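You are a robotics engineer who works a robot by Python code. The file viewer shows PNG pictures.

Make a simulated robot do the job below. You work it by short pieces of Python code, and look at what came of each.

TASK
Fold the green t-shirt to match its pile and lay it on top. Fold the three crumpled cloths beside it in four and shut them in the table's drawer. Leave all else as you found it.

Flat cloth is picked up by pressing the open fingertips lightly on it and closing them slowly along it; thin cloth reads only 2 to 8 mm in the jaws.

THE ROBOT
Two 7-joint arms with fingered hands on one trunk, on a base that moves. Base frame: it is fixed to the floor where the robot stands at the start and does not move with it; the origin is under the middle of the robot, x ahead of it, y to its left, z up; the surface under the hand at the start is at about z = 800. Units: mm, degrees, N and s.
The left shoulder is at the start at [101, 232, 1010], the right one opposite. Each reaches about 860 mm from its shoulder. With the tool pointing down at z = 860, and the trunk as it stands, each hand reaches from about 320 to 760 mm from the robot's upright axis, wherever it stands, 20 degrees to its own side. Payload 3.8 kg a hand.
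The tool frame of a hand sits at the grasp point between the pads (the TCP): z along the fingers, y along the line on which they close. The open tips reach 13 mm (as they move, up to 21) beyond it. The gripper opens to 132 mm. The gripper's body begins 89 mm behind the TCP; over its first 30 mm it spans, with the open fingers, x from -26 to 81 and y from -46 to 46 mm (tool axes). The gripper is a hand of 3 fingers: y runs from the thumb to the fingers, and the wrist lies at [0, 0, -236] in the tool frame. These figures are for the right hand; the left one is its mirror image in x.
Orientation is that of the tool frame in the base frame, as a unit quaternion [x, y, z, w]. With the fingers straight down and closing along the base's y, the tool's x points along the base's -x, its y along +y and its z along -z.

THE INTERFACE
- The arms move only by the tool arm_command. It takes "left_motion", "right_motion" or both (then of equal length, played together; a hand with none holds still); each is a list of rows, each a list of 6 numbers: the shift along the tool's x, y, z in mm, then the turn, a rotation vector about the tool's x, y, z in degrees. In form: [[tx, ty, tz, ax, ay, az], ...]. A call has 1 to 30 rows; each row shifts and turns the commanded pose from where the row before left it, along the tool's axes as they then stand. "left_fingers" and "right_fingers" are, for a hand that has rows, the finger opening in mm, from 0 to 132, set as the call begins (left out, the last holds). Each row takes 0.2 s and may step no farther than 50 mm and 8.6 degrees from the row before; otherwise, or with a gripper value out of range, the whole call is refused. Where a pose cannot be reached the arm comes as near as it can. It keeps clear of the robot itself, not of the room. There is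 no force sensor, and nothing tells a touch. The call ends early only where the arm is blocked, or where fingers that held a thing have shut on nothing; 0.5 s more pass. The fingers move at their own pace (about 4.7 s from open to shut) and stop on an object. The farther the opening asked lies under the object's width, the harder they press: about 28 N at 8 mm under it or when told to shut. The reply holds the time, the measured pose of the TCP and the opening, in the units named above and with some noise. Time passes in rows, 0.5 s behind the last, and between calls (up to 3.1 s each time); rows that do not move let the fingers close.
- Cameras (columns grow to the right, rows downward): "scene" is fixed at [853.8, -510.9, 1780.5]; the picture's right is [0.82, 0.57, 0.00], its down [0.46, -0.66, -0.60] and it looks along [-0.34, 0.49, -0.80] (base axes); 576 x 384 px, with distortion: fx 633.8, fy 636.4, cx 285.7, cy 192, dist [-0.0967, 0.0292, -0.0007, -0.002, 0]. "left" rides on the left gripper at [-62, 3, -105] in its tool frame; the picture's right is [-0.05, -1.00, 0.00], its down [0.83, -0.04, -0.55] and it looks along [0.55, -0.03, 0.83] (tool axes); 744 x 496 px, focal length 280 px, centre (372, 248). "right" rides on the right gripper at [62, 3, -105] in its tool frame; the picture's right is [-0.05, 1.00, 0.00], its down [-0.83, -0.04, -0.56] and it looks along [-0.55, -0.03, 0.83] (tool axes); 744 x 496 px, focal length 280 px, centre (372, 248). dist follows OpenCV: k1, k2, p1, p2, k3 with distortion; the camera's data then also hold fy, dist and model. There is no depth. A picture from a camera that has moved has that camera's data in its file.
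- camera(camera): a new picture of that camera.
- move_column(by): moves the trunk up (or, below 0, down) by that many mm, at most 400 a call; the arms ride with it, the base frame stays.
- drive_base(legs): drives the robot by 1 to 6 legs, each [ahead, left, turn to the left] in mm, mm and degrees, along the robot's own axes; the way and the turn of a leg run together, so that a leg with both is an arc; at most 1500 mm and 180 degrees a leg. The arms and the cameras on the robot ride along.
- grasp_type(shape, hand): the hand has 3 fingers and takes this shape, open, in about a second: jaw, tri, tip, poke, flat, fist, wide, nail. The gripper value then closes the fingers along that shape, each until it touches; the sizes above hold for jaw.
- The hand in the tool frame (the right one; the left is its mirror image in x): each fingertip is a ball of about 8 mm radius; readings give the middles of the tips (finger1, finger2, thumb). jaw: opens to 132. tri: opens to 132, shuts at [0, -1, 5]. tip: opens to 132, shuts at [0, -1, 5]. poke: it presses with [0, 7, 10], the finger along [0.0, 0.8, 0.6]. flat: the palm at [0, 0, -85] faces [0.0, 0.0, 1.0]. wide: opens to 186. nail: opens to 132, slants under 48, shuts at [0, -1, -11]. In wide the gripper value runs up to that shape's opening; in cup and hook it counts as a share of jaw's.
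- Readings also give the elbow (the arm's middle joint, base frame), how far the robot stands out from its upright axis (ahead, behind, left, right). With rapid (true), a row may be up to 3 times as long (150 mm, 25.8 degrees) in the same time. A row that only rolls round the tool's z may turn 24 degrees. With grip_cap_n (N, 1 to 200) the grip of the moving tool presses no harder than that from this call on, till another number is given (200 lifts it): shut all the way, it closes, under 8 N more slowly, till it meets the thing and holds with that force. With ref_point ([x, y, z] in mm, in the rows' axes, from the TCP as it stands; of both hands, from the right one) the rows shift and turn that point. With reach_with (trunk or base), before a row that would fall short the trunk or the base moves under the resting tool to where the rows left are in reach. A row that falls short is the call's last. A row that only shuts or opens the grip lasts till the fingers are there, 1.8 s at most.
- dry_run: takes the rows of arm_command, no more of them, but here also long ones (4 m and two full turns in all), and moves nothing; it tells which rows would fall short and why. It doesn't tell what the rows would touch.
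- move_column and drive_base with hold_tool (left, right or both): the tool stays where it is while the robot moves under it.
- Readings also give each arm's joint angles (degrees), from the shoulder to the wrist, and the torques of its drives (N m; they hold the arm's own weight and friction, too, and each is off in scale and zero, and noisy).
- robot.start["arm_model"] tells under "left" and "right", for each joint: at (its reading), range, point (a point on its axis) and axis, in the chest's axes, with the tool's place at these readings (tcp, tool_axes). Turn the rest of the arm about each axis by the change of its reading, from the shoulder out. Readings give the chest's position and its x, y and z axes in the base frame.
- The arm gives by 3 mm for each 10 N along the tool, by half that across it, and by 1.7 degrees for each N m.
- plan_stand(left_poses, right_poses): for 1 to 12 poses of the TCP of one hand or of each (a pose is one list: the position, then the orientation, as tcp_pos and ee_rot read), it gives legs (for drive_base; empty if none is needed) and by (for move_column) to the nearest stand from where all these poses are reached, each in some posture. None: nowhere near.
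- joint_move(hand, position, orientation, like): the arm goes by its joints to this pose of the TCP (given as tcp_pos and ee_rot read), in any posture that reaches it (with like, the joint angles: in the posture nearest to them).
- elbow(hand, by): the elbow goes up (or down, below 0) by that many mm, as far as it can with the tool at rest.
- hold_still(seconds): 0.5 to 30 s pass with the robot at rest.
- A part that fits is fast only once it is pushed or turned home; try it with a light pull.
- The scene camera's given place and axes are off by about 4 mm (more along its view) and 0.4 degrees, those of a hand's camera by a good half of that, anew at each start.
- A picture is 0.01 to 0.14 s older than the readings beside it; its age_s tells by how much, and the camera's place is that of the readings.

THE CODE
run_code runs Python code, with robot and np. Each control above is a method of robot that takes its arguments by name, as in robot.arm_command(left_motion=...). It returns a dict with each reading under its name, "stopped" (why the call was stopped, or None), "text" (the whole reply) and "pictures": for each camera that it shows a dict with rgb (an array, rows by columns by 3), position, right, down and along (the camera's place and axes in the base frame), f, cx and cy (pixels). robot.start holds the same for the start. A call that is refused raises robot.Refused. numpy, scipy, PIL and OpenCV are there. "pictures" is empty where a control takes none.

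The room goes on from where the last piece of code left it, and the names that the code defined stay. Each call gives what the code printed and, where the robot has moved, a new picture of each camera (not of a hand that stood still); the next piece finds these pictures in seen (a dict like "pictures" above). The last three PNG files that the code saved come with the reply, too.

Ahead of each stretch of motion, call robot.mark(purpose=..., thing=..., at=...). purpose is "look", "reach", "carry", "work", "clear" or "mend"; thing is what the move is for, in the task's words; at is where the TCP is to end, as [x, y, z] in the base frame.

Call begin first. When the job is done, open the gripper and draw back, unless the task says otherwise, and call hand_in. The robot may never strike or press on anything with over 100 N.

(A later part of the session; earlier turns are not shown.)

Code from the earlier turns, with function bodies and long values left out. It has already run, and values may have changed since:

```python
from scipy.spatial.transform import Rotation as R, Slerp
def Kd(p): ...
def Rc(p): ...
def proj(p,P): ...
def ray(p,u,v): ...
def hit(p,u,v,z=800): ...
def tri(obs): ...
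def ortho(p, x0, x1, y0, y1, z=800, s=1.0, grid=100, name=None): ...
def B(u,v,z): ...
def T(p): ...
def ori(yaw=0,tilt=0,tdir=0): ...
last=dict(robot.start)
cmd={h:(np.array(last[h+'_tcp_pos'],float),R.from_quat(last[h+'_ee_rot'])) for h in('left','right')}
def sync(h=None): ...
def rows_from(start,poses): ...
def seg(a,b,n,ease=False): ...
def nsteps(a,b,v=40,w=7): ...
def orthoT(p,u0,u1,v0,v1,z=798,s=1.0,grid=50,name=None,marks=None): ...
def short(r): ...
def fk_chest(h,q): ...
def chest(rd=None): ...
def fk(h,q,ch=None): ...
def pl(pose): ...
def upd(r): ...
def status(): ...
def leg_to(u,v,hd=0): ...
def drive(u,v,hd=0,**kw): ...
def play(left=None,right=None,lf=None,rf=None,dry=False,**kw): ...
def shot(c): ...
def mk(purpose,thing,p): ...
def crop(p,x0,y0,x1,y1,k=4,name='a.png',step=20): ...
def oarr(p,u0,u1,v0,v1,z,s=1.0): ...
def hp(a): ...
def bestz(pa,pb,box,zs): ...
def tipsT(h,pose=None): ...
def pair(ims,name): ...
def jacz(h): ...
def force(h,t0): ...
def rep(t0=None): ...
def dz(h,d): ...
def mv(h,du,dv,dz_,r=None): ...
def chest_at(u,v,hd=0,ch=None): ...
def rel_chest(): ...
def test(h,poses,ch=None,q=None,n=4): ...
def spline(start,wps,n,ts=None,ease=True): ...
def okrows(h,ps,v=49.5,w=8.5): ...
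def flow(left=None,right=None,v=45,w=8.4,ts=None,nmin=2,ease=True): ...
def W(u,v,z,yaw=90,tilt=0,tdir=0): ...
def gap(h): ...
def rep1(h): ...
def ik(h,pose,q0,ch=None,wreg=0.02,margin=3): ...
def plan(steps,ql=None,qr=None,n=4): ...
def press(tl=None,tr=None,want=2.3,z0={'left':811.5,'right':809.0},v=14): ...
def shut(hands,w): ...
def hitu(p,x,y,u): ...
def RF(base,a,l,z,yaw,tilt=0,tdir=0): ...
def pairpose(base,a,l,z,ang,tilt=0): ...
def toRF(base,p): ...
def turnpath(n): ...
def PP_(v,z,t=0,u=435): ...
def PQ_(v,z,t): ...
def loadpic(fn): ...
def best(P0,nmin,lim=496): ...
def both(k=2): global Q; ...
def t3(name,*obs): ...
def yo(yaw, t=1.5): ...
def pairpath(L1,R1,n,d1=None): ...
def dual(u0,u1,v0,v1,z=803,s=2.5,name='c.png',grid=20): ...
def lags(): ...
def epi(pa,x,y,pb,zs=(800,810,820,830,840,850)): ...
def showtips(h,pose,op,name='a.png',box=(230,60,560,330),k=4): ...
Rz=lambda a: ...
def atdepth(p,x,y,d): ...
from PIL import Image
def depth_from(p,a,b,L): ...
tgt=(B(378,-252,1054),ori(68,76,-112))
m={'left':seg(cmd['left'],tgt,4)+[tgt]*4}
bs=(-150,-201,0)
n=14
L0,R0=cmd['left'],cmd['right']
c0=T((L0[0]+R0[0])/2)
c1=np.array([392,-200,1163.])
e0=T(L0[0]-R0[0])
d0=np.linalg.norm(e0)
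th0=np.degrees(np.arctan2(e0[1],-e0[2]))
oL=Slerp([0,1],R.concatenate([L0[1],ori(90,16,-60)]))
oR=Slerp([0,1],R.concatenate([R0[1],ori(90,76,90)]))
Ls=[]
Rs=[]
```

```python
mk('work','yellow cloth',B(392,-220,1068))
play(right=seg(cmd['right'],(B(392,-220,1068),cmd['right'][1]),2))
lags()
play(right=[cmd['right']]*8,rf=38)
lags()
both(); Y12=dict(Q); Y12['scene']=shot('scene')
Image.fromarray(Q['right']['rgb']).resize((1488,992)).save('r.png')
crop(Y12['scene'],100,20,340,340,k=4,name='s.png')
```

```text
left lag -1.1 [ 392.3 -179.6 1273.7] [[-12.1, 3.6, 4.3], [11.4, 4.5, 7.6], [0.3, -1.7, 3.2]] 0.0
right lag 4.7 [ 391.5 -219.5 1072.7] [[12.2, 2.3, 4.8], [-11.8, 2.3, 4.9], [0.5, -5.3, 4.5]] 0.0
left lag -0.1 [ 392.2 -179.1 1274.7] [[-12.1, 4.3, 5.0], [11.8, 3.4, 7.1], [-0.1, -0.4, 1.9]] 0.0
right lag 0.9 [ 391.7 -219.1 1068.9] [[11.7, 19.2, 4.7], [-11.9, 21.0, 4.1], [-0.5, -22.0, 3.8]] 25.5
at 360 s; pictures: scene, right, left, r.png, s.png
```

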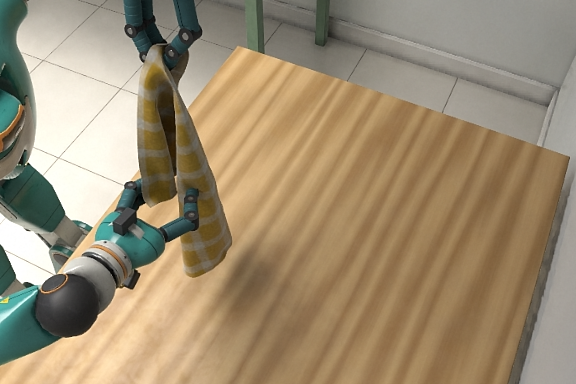

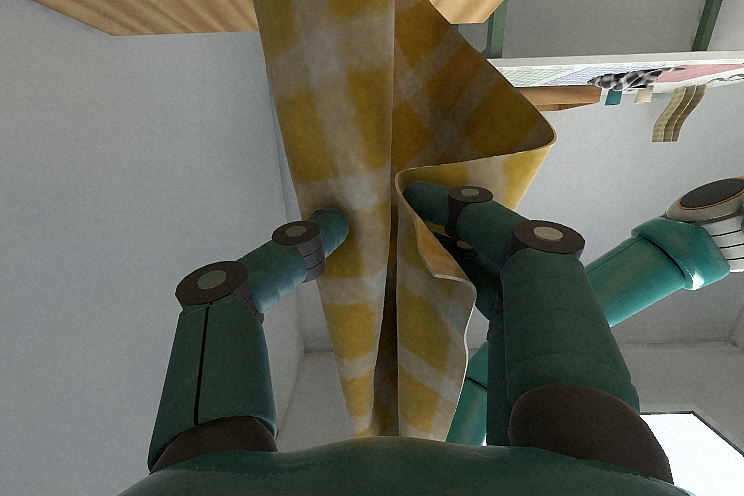

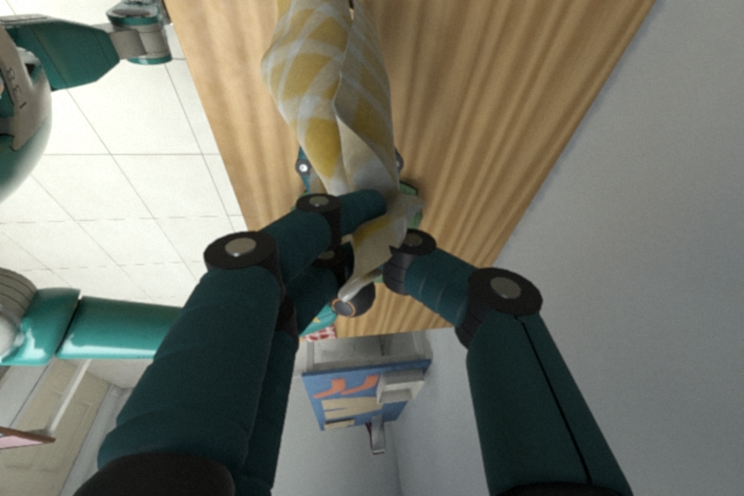

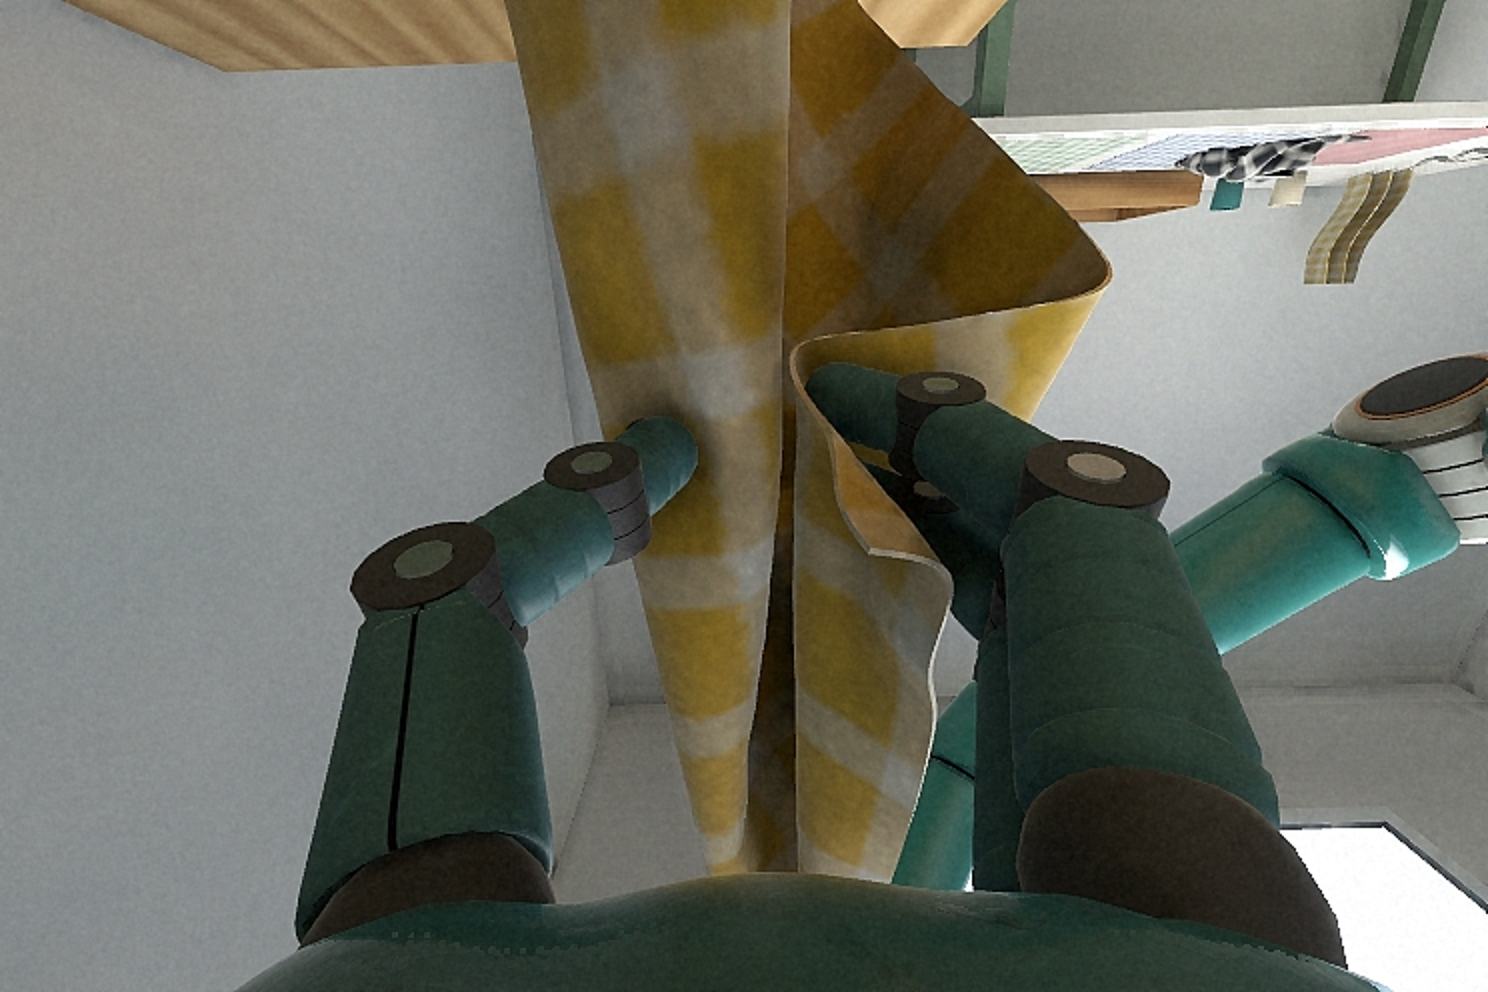

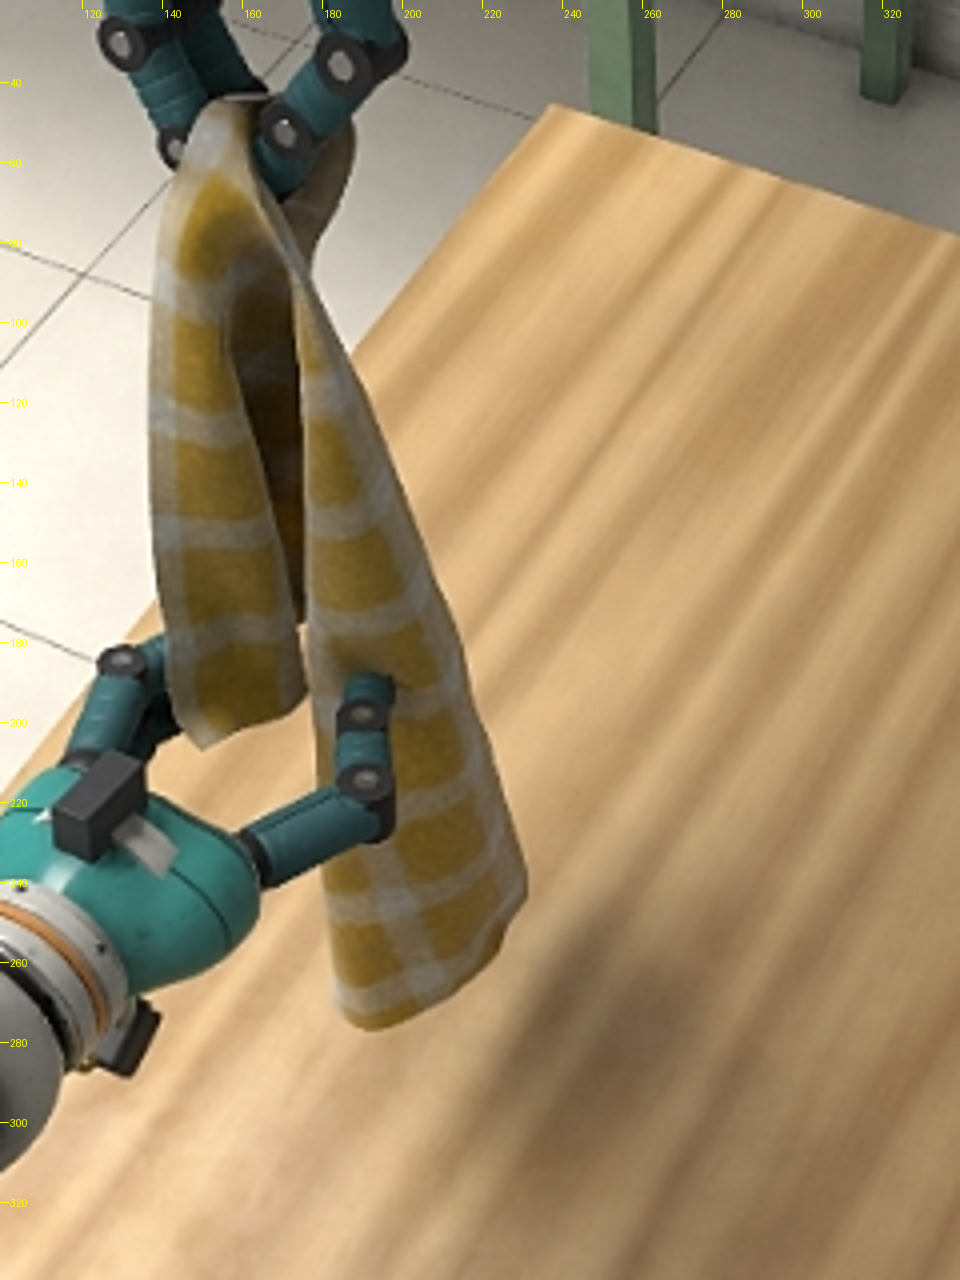

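```python
Rr=Q['right']; S=Y12['scene']
t3('K1 tip',(Rr,435,275),(S,151,206))
t3('K1 hem kink',(Rr,473,285),(S,143,199))
t3('bottom at fold',(Rr,397,178),(S,176,194))
for nm,t in zip(('f1','f2','th'),last['right_fingertips']):
    X=cmd['right'][0]+cmd['right'][1].apply(t); print(nm,np.round(T(X),1),proj(Rr,X),proj(S,X))
print(last['right_fingertips'],last['right_width'])
a=crop(Rr,320,130,570,440,k=4,name=None,step=10); b=crop(S,115,120,215,240,k=8,name=None,step=10); pair([a,b],'a.png')
crop(Q['left'],280,140,460,320,k=6,name='b.png',step=10)
```

```text
K1 tip [ 373.  -264.5 1068.3] [[1.7, 0.7], [0.4, 0.1]]
K1 hem kink [ 360.3 -261.8 1073.8] [[4.7, 1.9], [1.0, 0.1]]
bottom at fold [ 380.7 -218.8 1045.9] [[-1.2, -0.5], [-0.3, -0.2]]
f1 [ 372.8 -218.3 1055.5] [[415.14158126 199.78796995]] [[170.29943234 187.63616294]]
f2 [ 371.  -213.1 1078.6] [[417.38862674 247.03137361]] [[168.77633148 174.70227379]]
th [ 414.  -216.2 1067.6] [[321.55938271 230.40807297]] [[194.71405562 191.56665839]]
[[11.7, 19.2, 4.7], [-11.9, 21.0, 4.1], [-0.5, -22.0, 3.8]] 25.5
at 360 s; pictures: a.png, b.png
```

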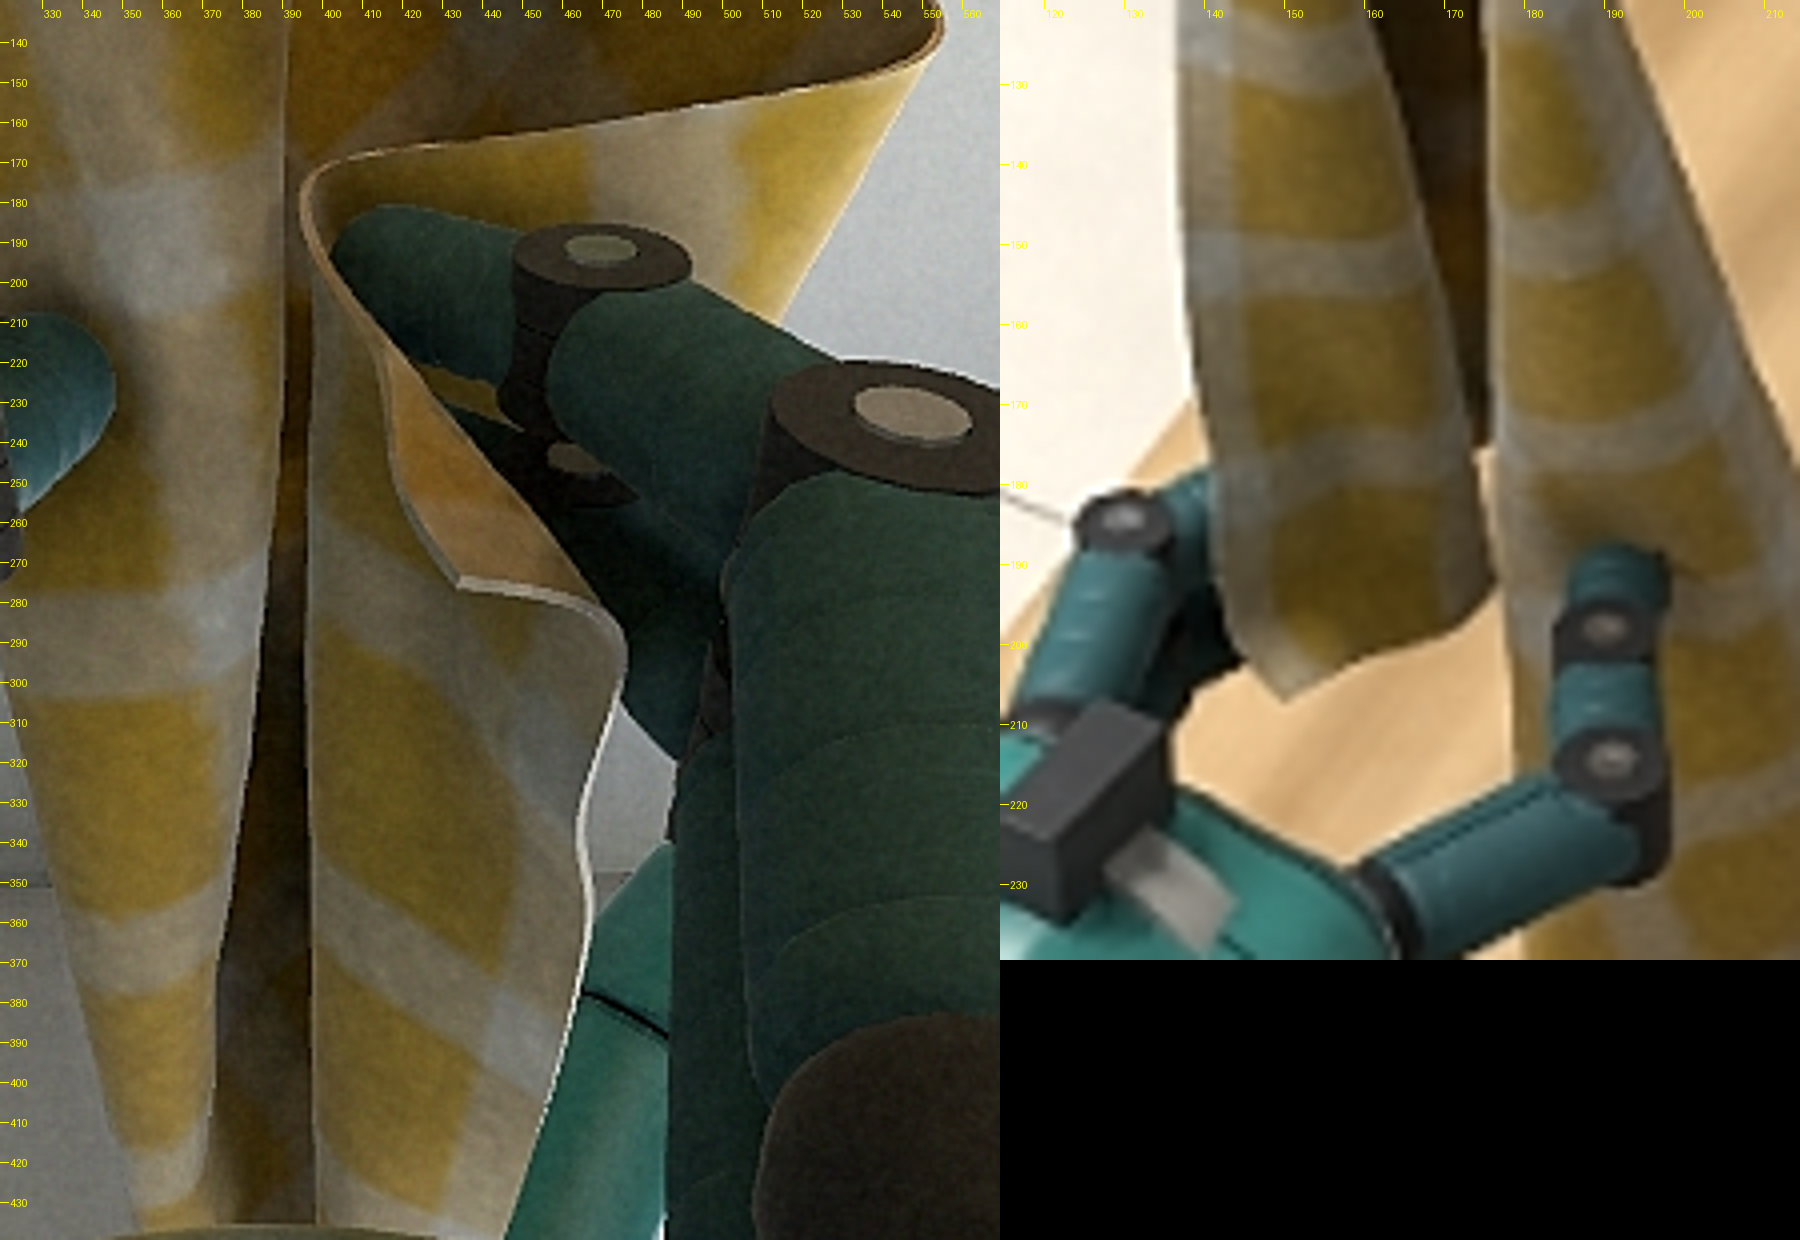

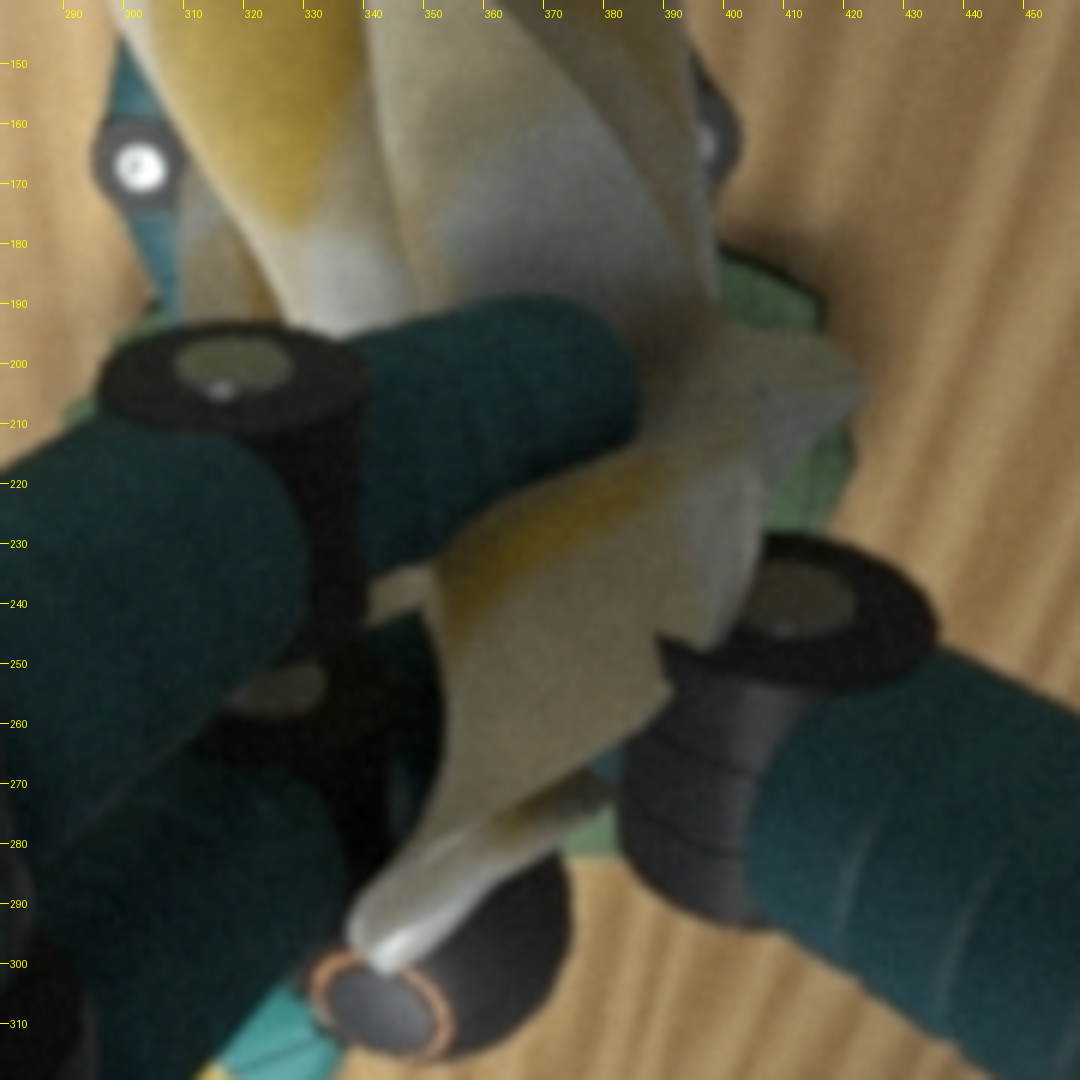

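```python
mk('reach','yellow cloth corner',B(380,-246,1081))
play(right=seg(cmd['right'],(B(380,-246,1081),cmd['right'][1]),4,ease=True))
lags()
both(); Y13=dict(Q); Y13['scene']=shot('scene')
Rr=Q['right']; S=Y13['scene']
a=crop(Rr,290,130,540,440,k=4,name=None,step=10); b=crop(S,115,120,215,240,k=8,name=None,step=10); pair([a,b],'a.png')
```

```text
left lag -0.1 [ 392.2 -179.1 1274.7] [[-12.1, 4.3, 5.0], [11.8, 3.4, 7.1], [-0.1, -0.4, 1.9]] 0.0
right lag 0.7 [ 379.  -245.1 1081.7] [[11.6, 23.3, 5.1], [-11.5, 23.7, 5.5], [-0.3, -25.4, 4.1]] 30.4
at 361 s; pictures: scene, right, a.png
```

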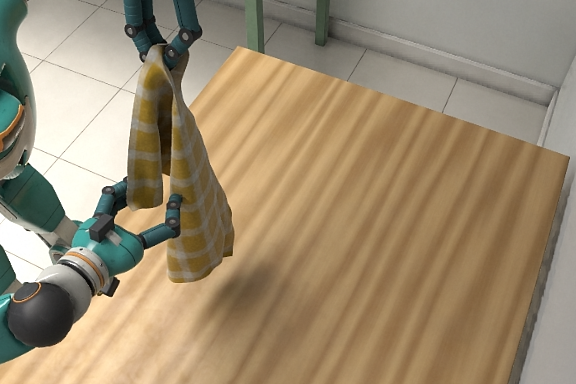

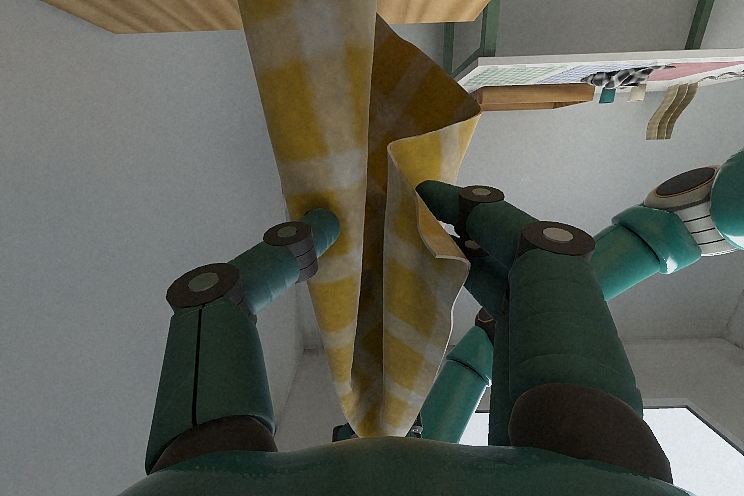

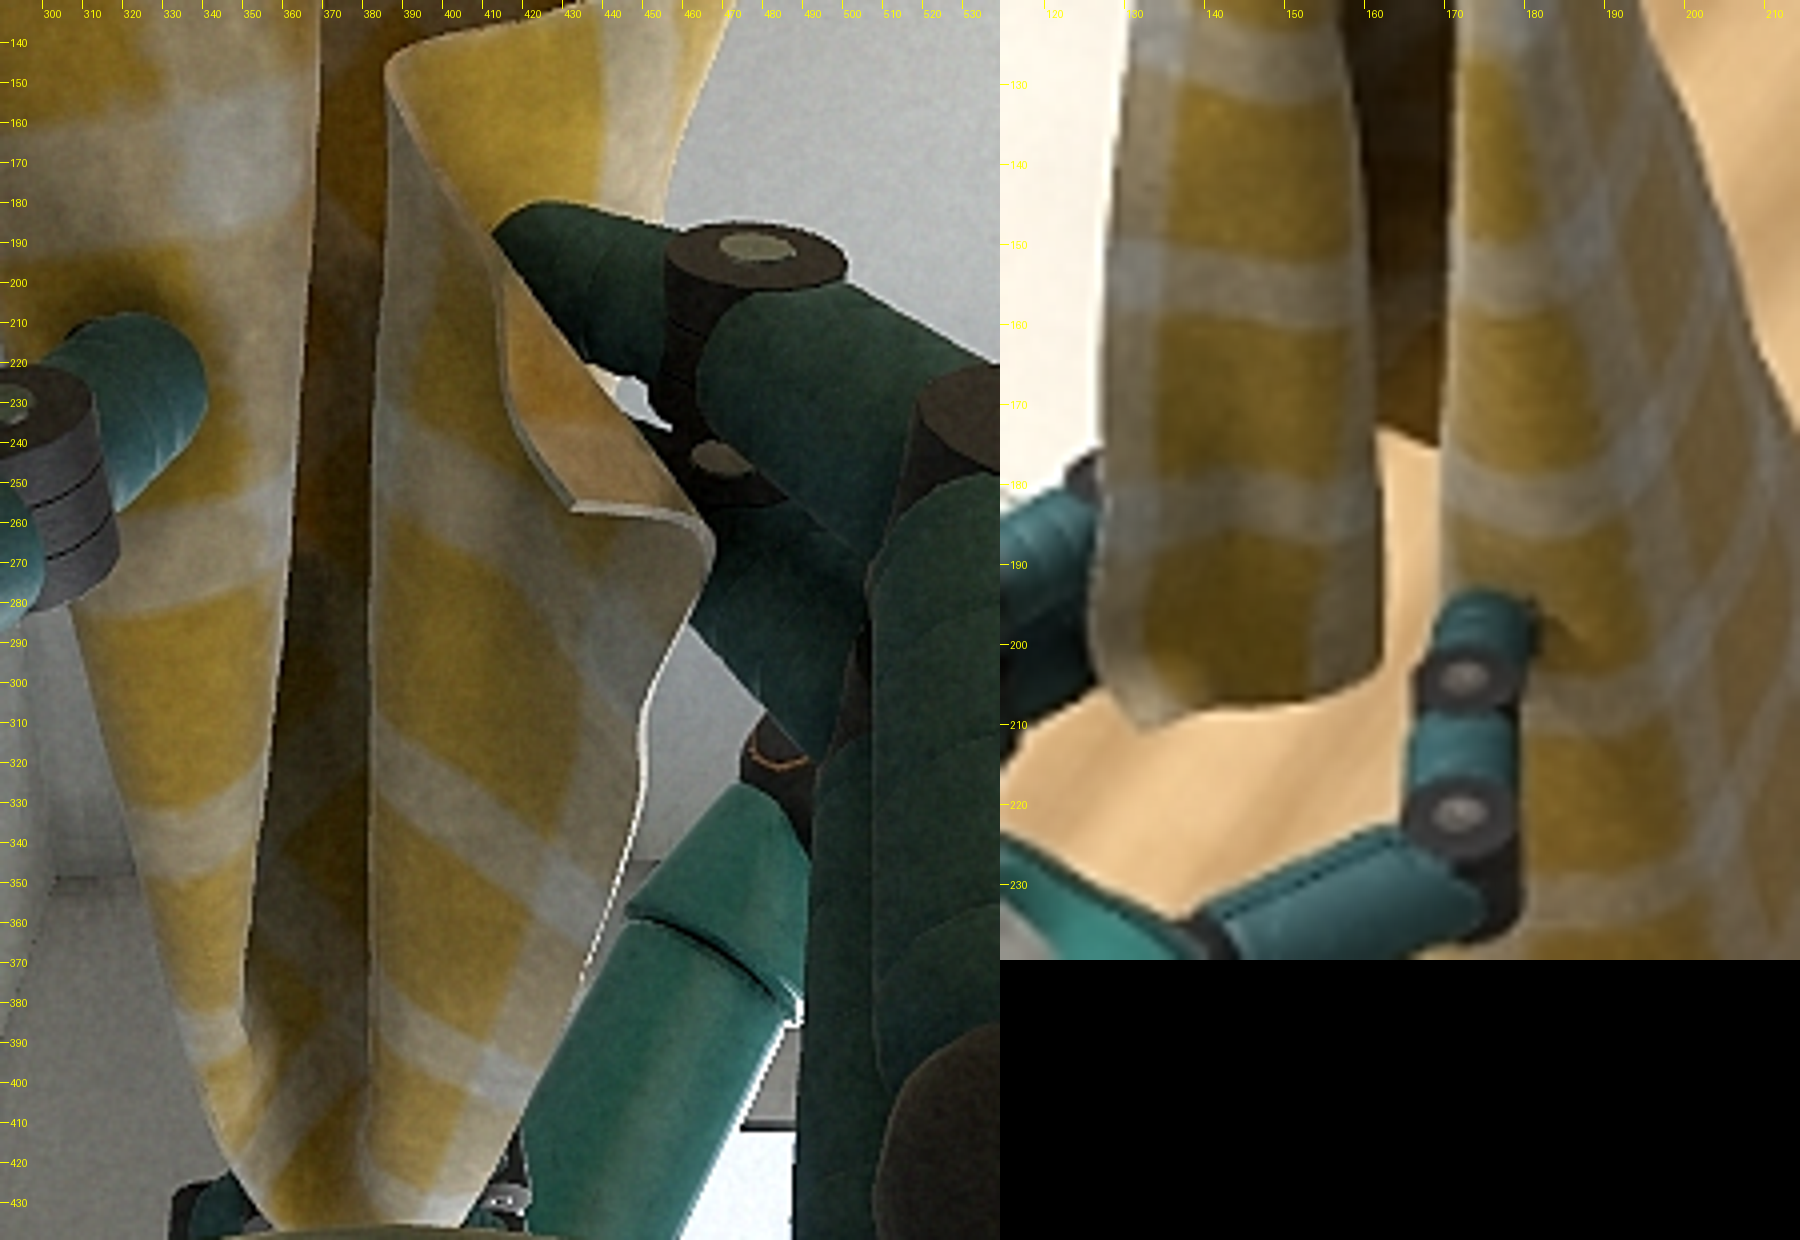

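```python
t3('K1 tip',(Rr,433,256),(S,133,211))
t3('K1 hem kink',(Rr,467,264),(S,126,204))
t3('bottom at fold',(Rr,386,150),(S,162,202))
t3('ycorner top hem side',(Rr,436,272),(S,134,188))
t3('ycorner top in side',(Rr,393,225),(S,154,188))
for nm,t in zip(('f1','f2','th'),last['right_fingertips']):
    X=cmd['right'][0]+cmd['right'][1].apply(t); print(nm,np.round(T(X),1),proj(Rr,X),proj(S,X))
```

```text
K1 tip [ 360.1 -286.8 1076.9] [[2.0, 0.8], [0.4, 0.1]]
K1 hem kink [ 348.3 -283.4 1081.7] [[4.2, 1.7], [1.0, 0.2]]
bottom at fold [ 371.6 -240.9 1047.9] [[-0.1, -0.1], [-0.0, -0.0]]
ycorner top hem side [ 352.  -262.8 1094.5] [[6.3, 2.7], [1.9, 0.5]]
ycorner top in side [ 367.9 -243.1 1079.9] [[4.0, 1.7], [1.3, 0.6]]
f1 [ 356.7 -243.9 1068.5] [[423.16661793 199.93845616]] [[149.62596013 191.15315904]]
f2 [ 356.3 -237.9 1090.8] [[421.36970499 244.95674809]] [[148.98549403 178.23370488]]
th [ 405.4 -241.9 1080.3] [[312.88863279 230.69647512]] [[178.68247442 197.37841619]]
at 361 s; pictures: none, as the robot has not moved
```

```python
mk('reach','yellow cloth corner',B(366,-273,1088))
play(right=seg(cmd['right'],(B(366,-273,1088),cmd['right'][1]),4,ease=True))
lags()
both(); Y14=dict(Q); Y14['scene']=shot('scene')
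Rr=Q['right']; S=Y14['scene']
a=crop(Rr,290,130,540,440,k=4,name=None,step=10); b=crop(S,95,120,195,240,k=8,name=None,step=10); pair([a,b],'a.png')
```

```text
left lag 0.0 [ 392.1 -179.3 1274.8] [[-12.1, 4.3, 5.0], [11.8, 3.4, 7.1], [-0.1, -0.4, 1.9]] 0.0
right lag 0.3 [ 365.7 -272.5 1088.3] [[11.7, 27.4, 5.1], [-11.7, 26.0, 5.4], [0.2, -27.9, 4.0]] 37.6
at 362 s; pictures: scene, right, a.png
```

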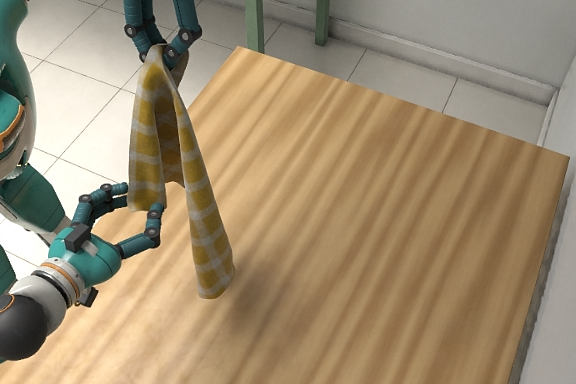

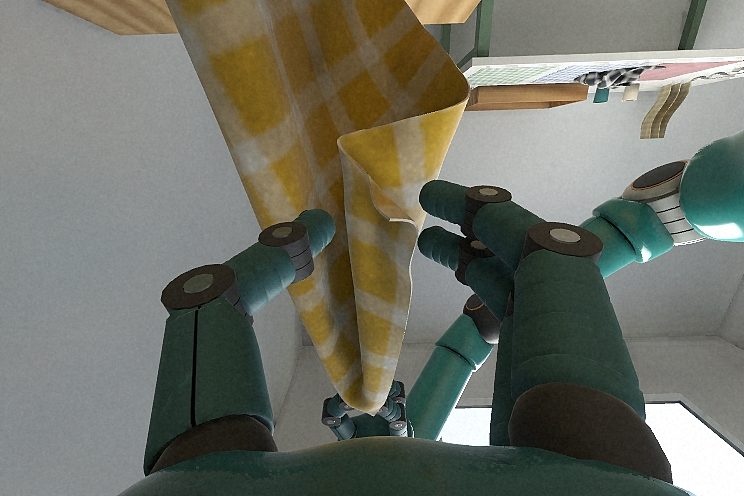

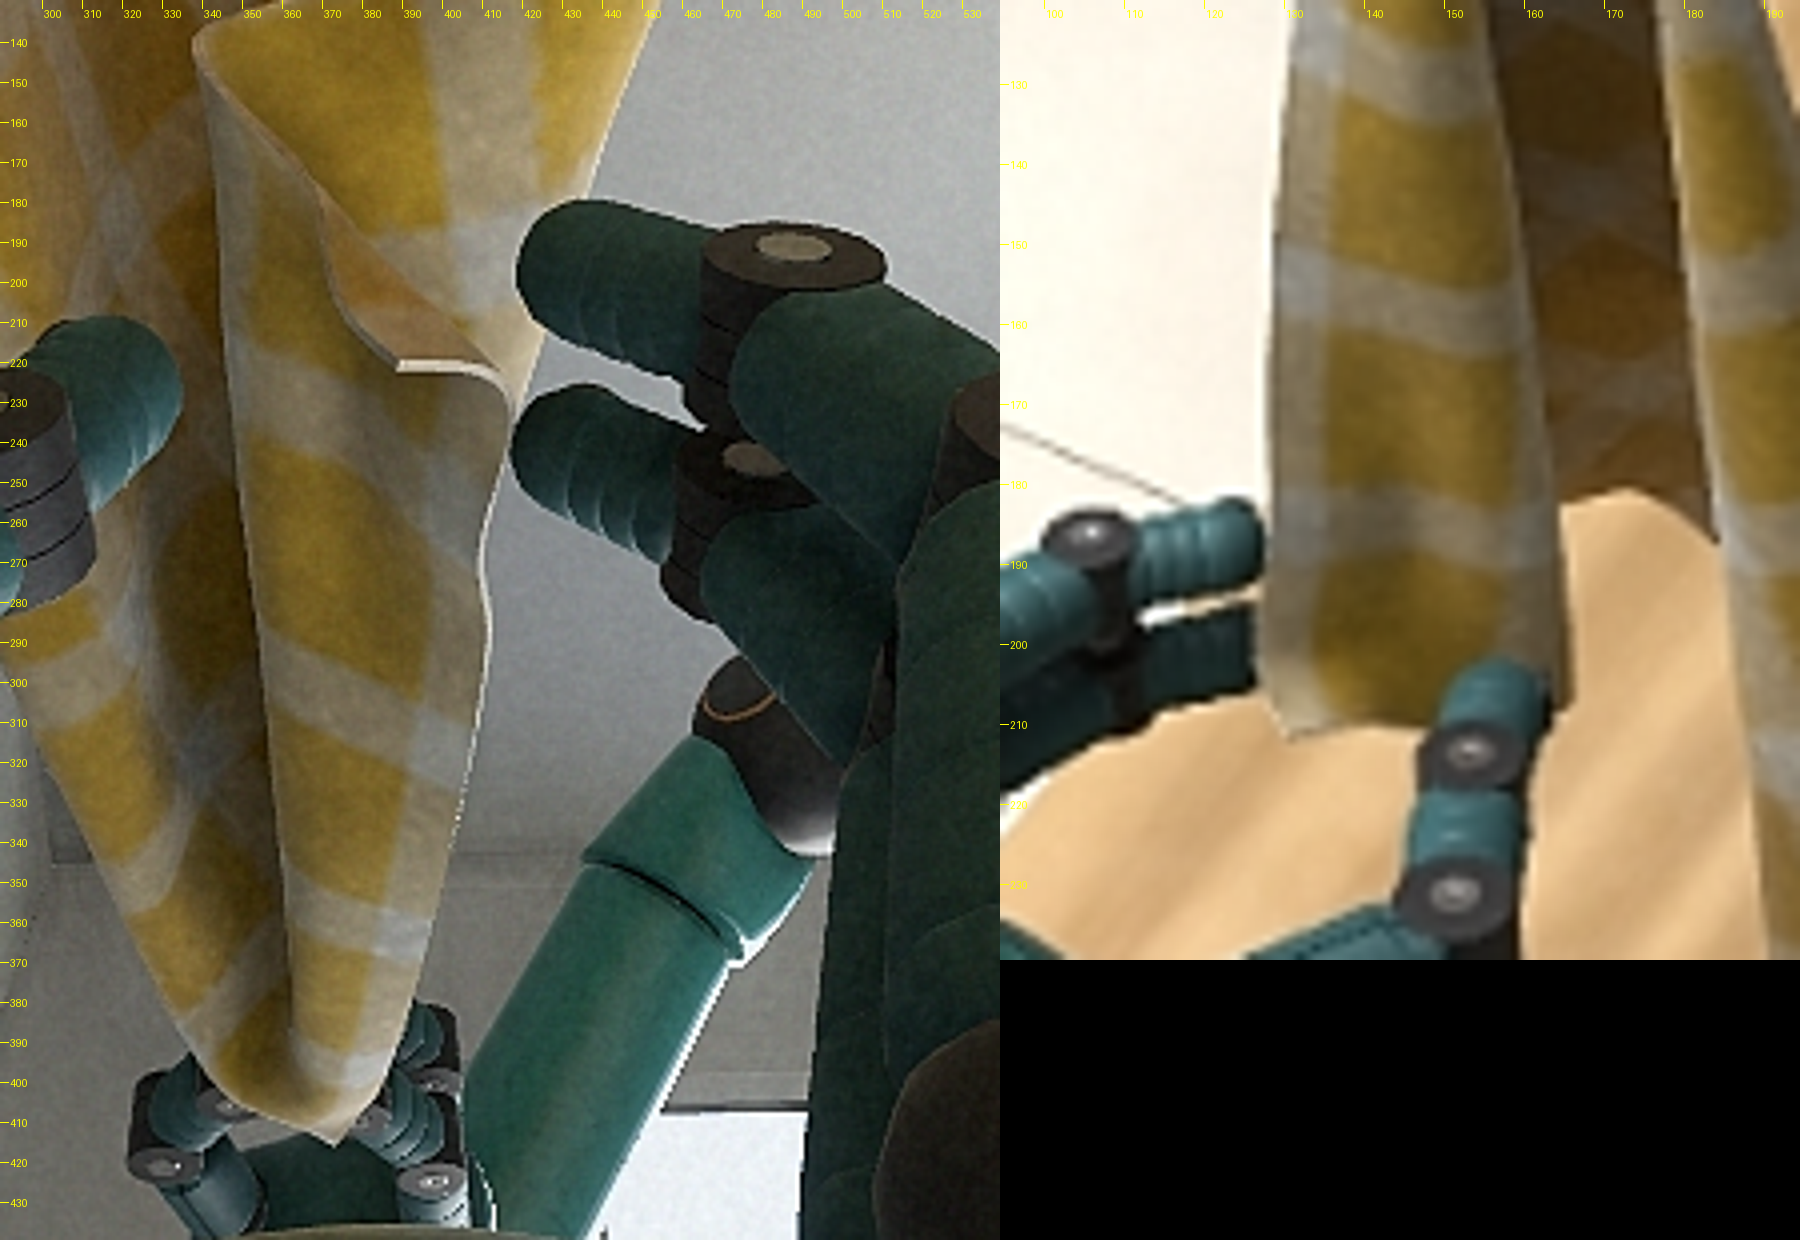

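```python
t3('K1 tip',(Rr,388,220),(S,131,212))
t3('K1 hem kink',(Rr,415,228),(S,126,205))
t3('bottom at fold',(Rr,338,141),(S,166,206))
t3('ycorner top hem side',(Rr,394,240),(S,135,190))
for nm,t in zip(('f1','f2','th'),last['right_fingertips']):
    X=cmd['right'][0]+cmd['right'][1].apply(t); print(nm,np.round(T(X),1),proj(Rr,X),proj(S,X))
```

```text
K1 tip [ 358.9 -290.1 1078.2] [[0.3, 0.1], [0.1, 0.1]]
K1 hem kink [ 348.6 -285.8 1082.9] [[-0.1, -0.1], [-0.0, 0.0]]
bottom at fold [ 380.8 -245.  1049.4] [[-1.1, -0.6], [-0.3, -0.3]]
ycorner top hem side [ 354.3 -265.7 1094.9] [[2.9, 1.3], [1.0, 0.5]]
f1 [ 338.6 -270.9 1075.4] [[434.12869319 199.91407105]] [[127.17592417 197.69586731]]
f2 [ 340.  -264.9 1098. ] [[427.37957816 245.68539911]] [[127.17772524 185.00451056]]
th [ 393.9 -269.2 1086.8] [[308.58844955 230.56204359]] [[160.18282981 206.20558475]]
at 362 s; pictures: none, as the robot has not moved
```

```python
tgt=(B(364,-268,1088),cmd['right'][1])
play(right=seg(cmd['right'],tgt,3)+[tgt]*5,rf=0)
print(gap('right'),gap('left')); lags()
both(); Y15=dict(Q); Y15['scene']=shot('scene')
Rr=Q['right']; S=Y15['scene']
a=crop(Rr,290,130,540,440,k=4,name=None,step=10); b=crop(S,95,120,195,240,k=8,name=None,step=10); pair([a,b],'a.png')
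```

```text
9.8 4.2
left lag -0.1 [ 392.2 -179.1 1274.7] [[-12.1, 4.3, 5.0], [11.8, 3.4, 7.1], [-0.1, -0.4, 1.9]] 0.0
right lag 0.4 [ 363.5 -267.5 1088.4] [[11.8, 4.2, 6.4], [-11.7, 3.9, 5.8], [0.5, -5.7, 3.9]] 0.0
at 367 s; pictures: scene, right, a.png
```

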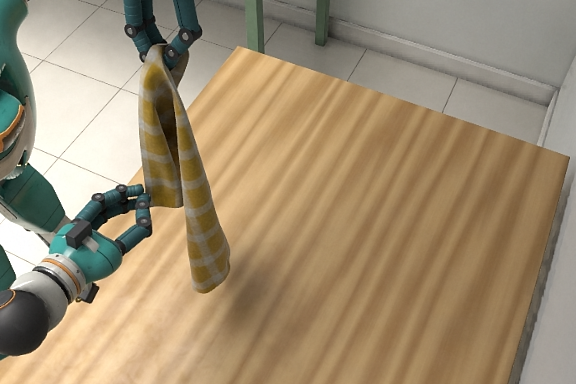

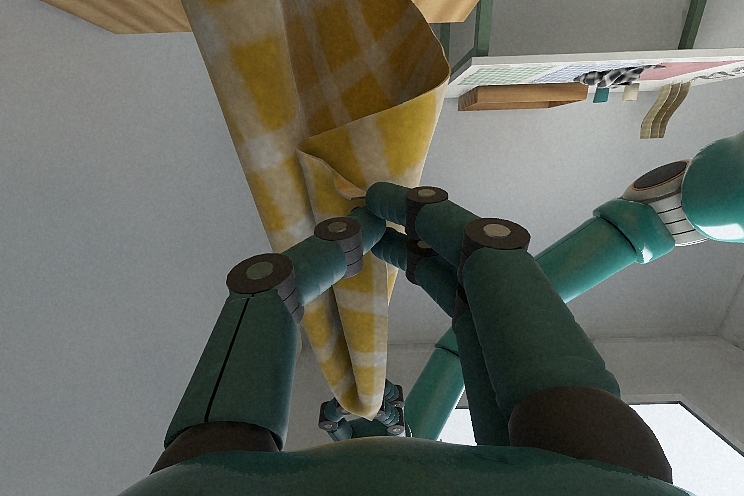

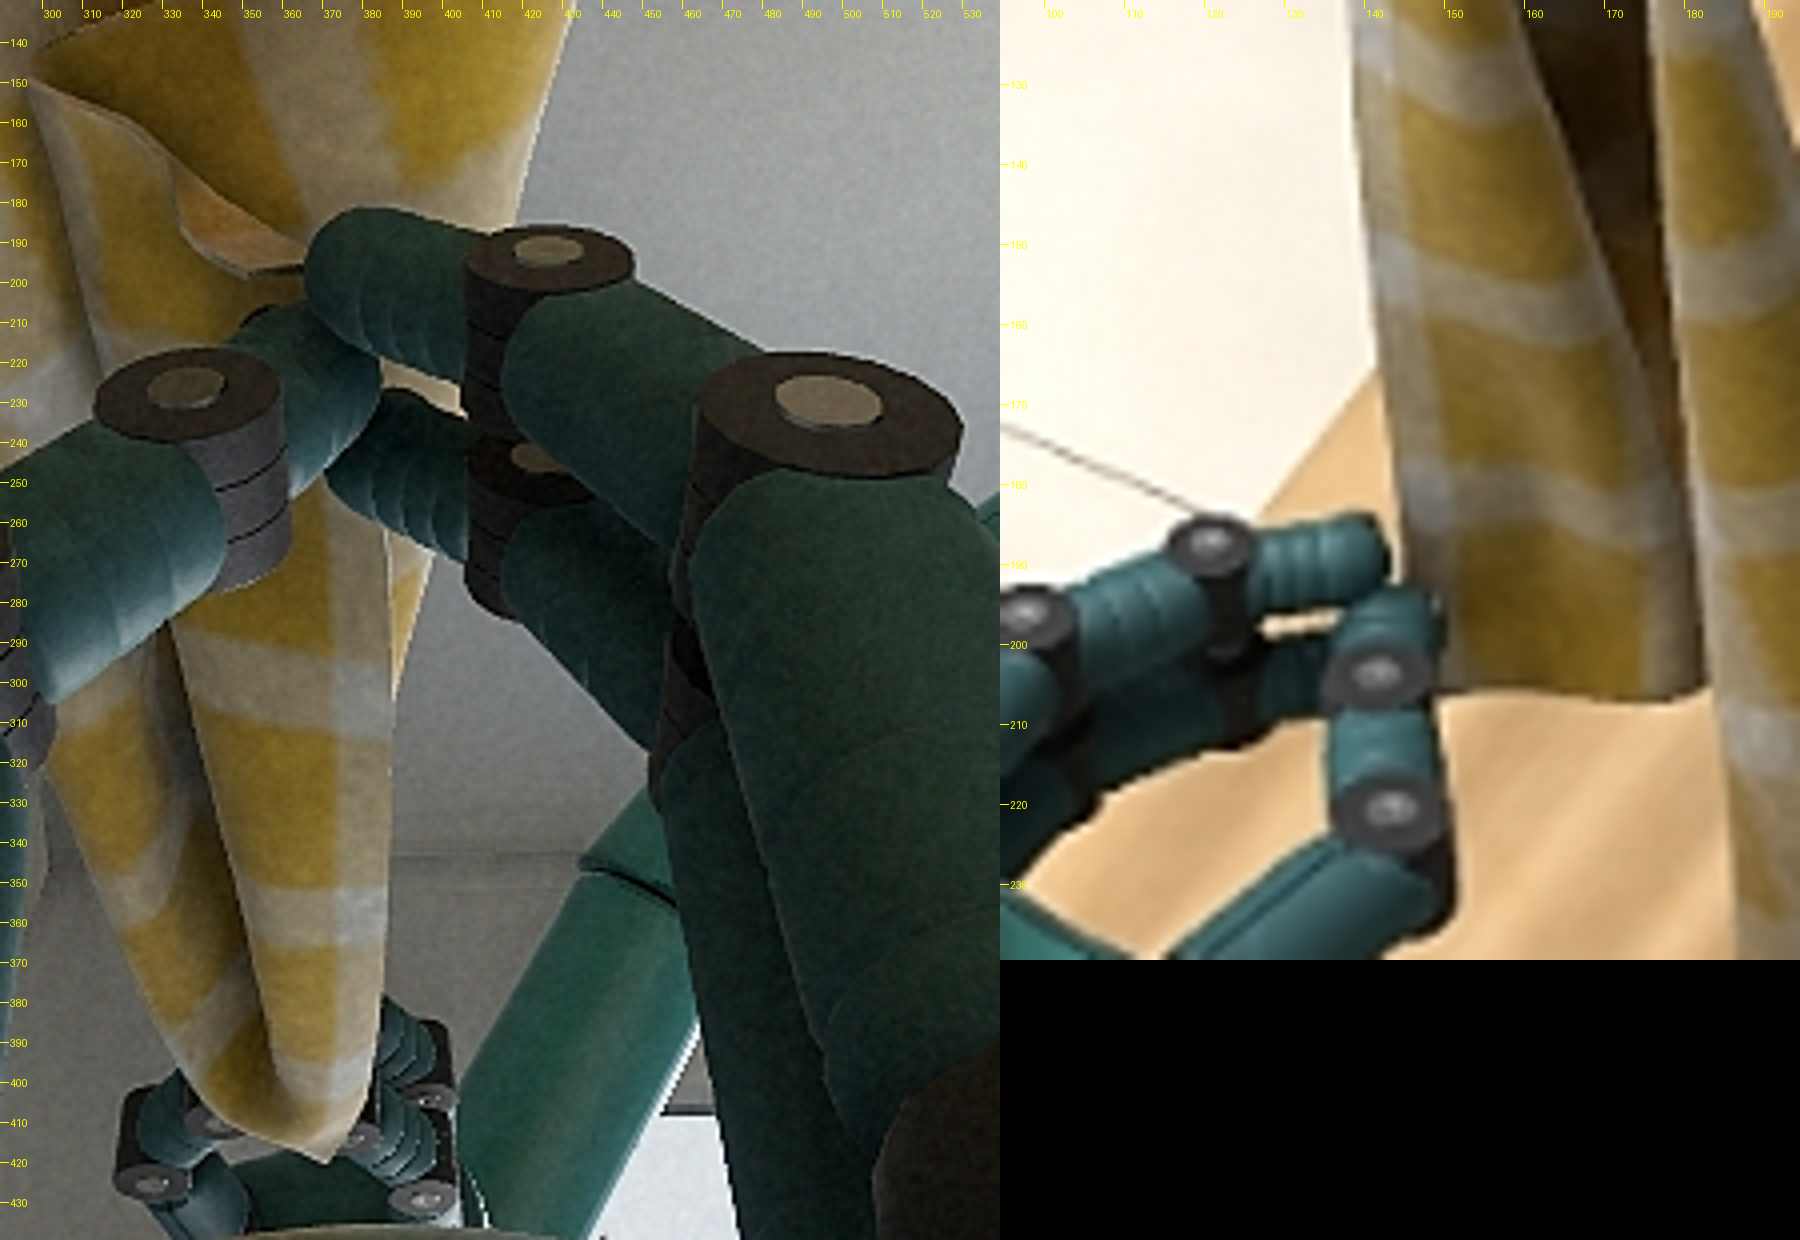

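```python
mk('mend','yellow cloth corner',B(372,-268,1086))
tgt=(B(372,-268,1086),cmd['right'][1])
play(right=seg(cmd['right'],tgt,3)+[tgt]*6,rf=32)
lags()
```

```text
left lag -0.1 [ 392.2 -179.1 1274.7] [[-12.1, 4.3, 5.0], [11.8, 3.4, 7.1], [-0.1, -0.4, 1.9]] 0.0
right lag 0.7 [ 371.8 -266.5 1086.7] [[11.8, 24.1, 6.9], [-12.0, 23.7, 5.1], [0.4, -24.6, 4.8]] 29.9
at 369 s; pictures: scene, right
```

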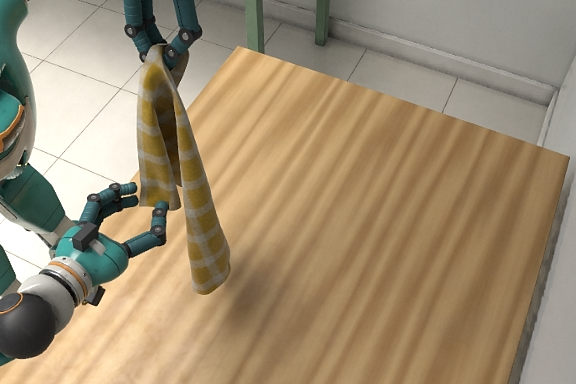

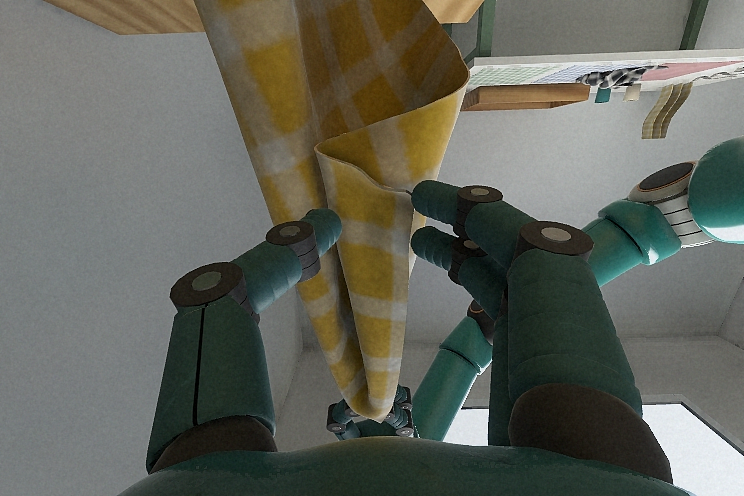

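```python
both(); Y16=dict(Q); Y16['scene']=shot('scene')
Rr=Q['right']; S=Y16['scene']
a=crop(Rr,270,110,520,420,k=4,name=None,step=10); b=crop(S,105,120,205,240,k=8,name=None,step=10); pair([a,b],'a.png')
```

```text
at 369 s; pictures: a.png
```

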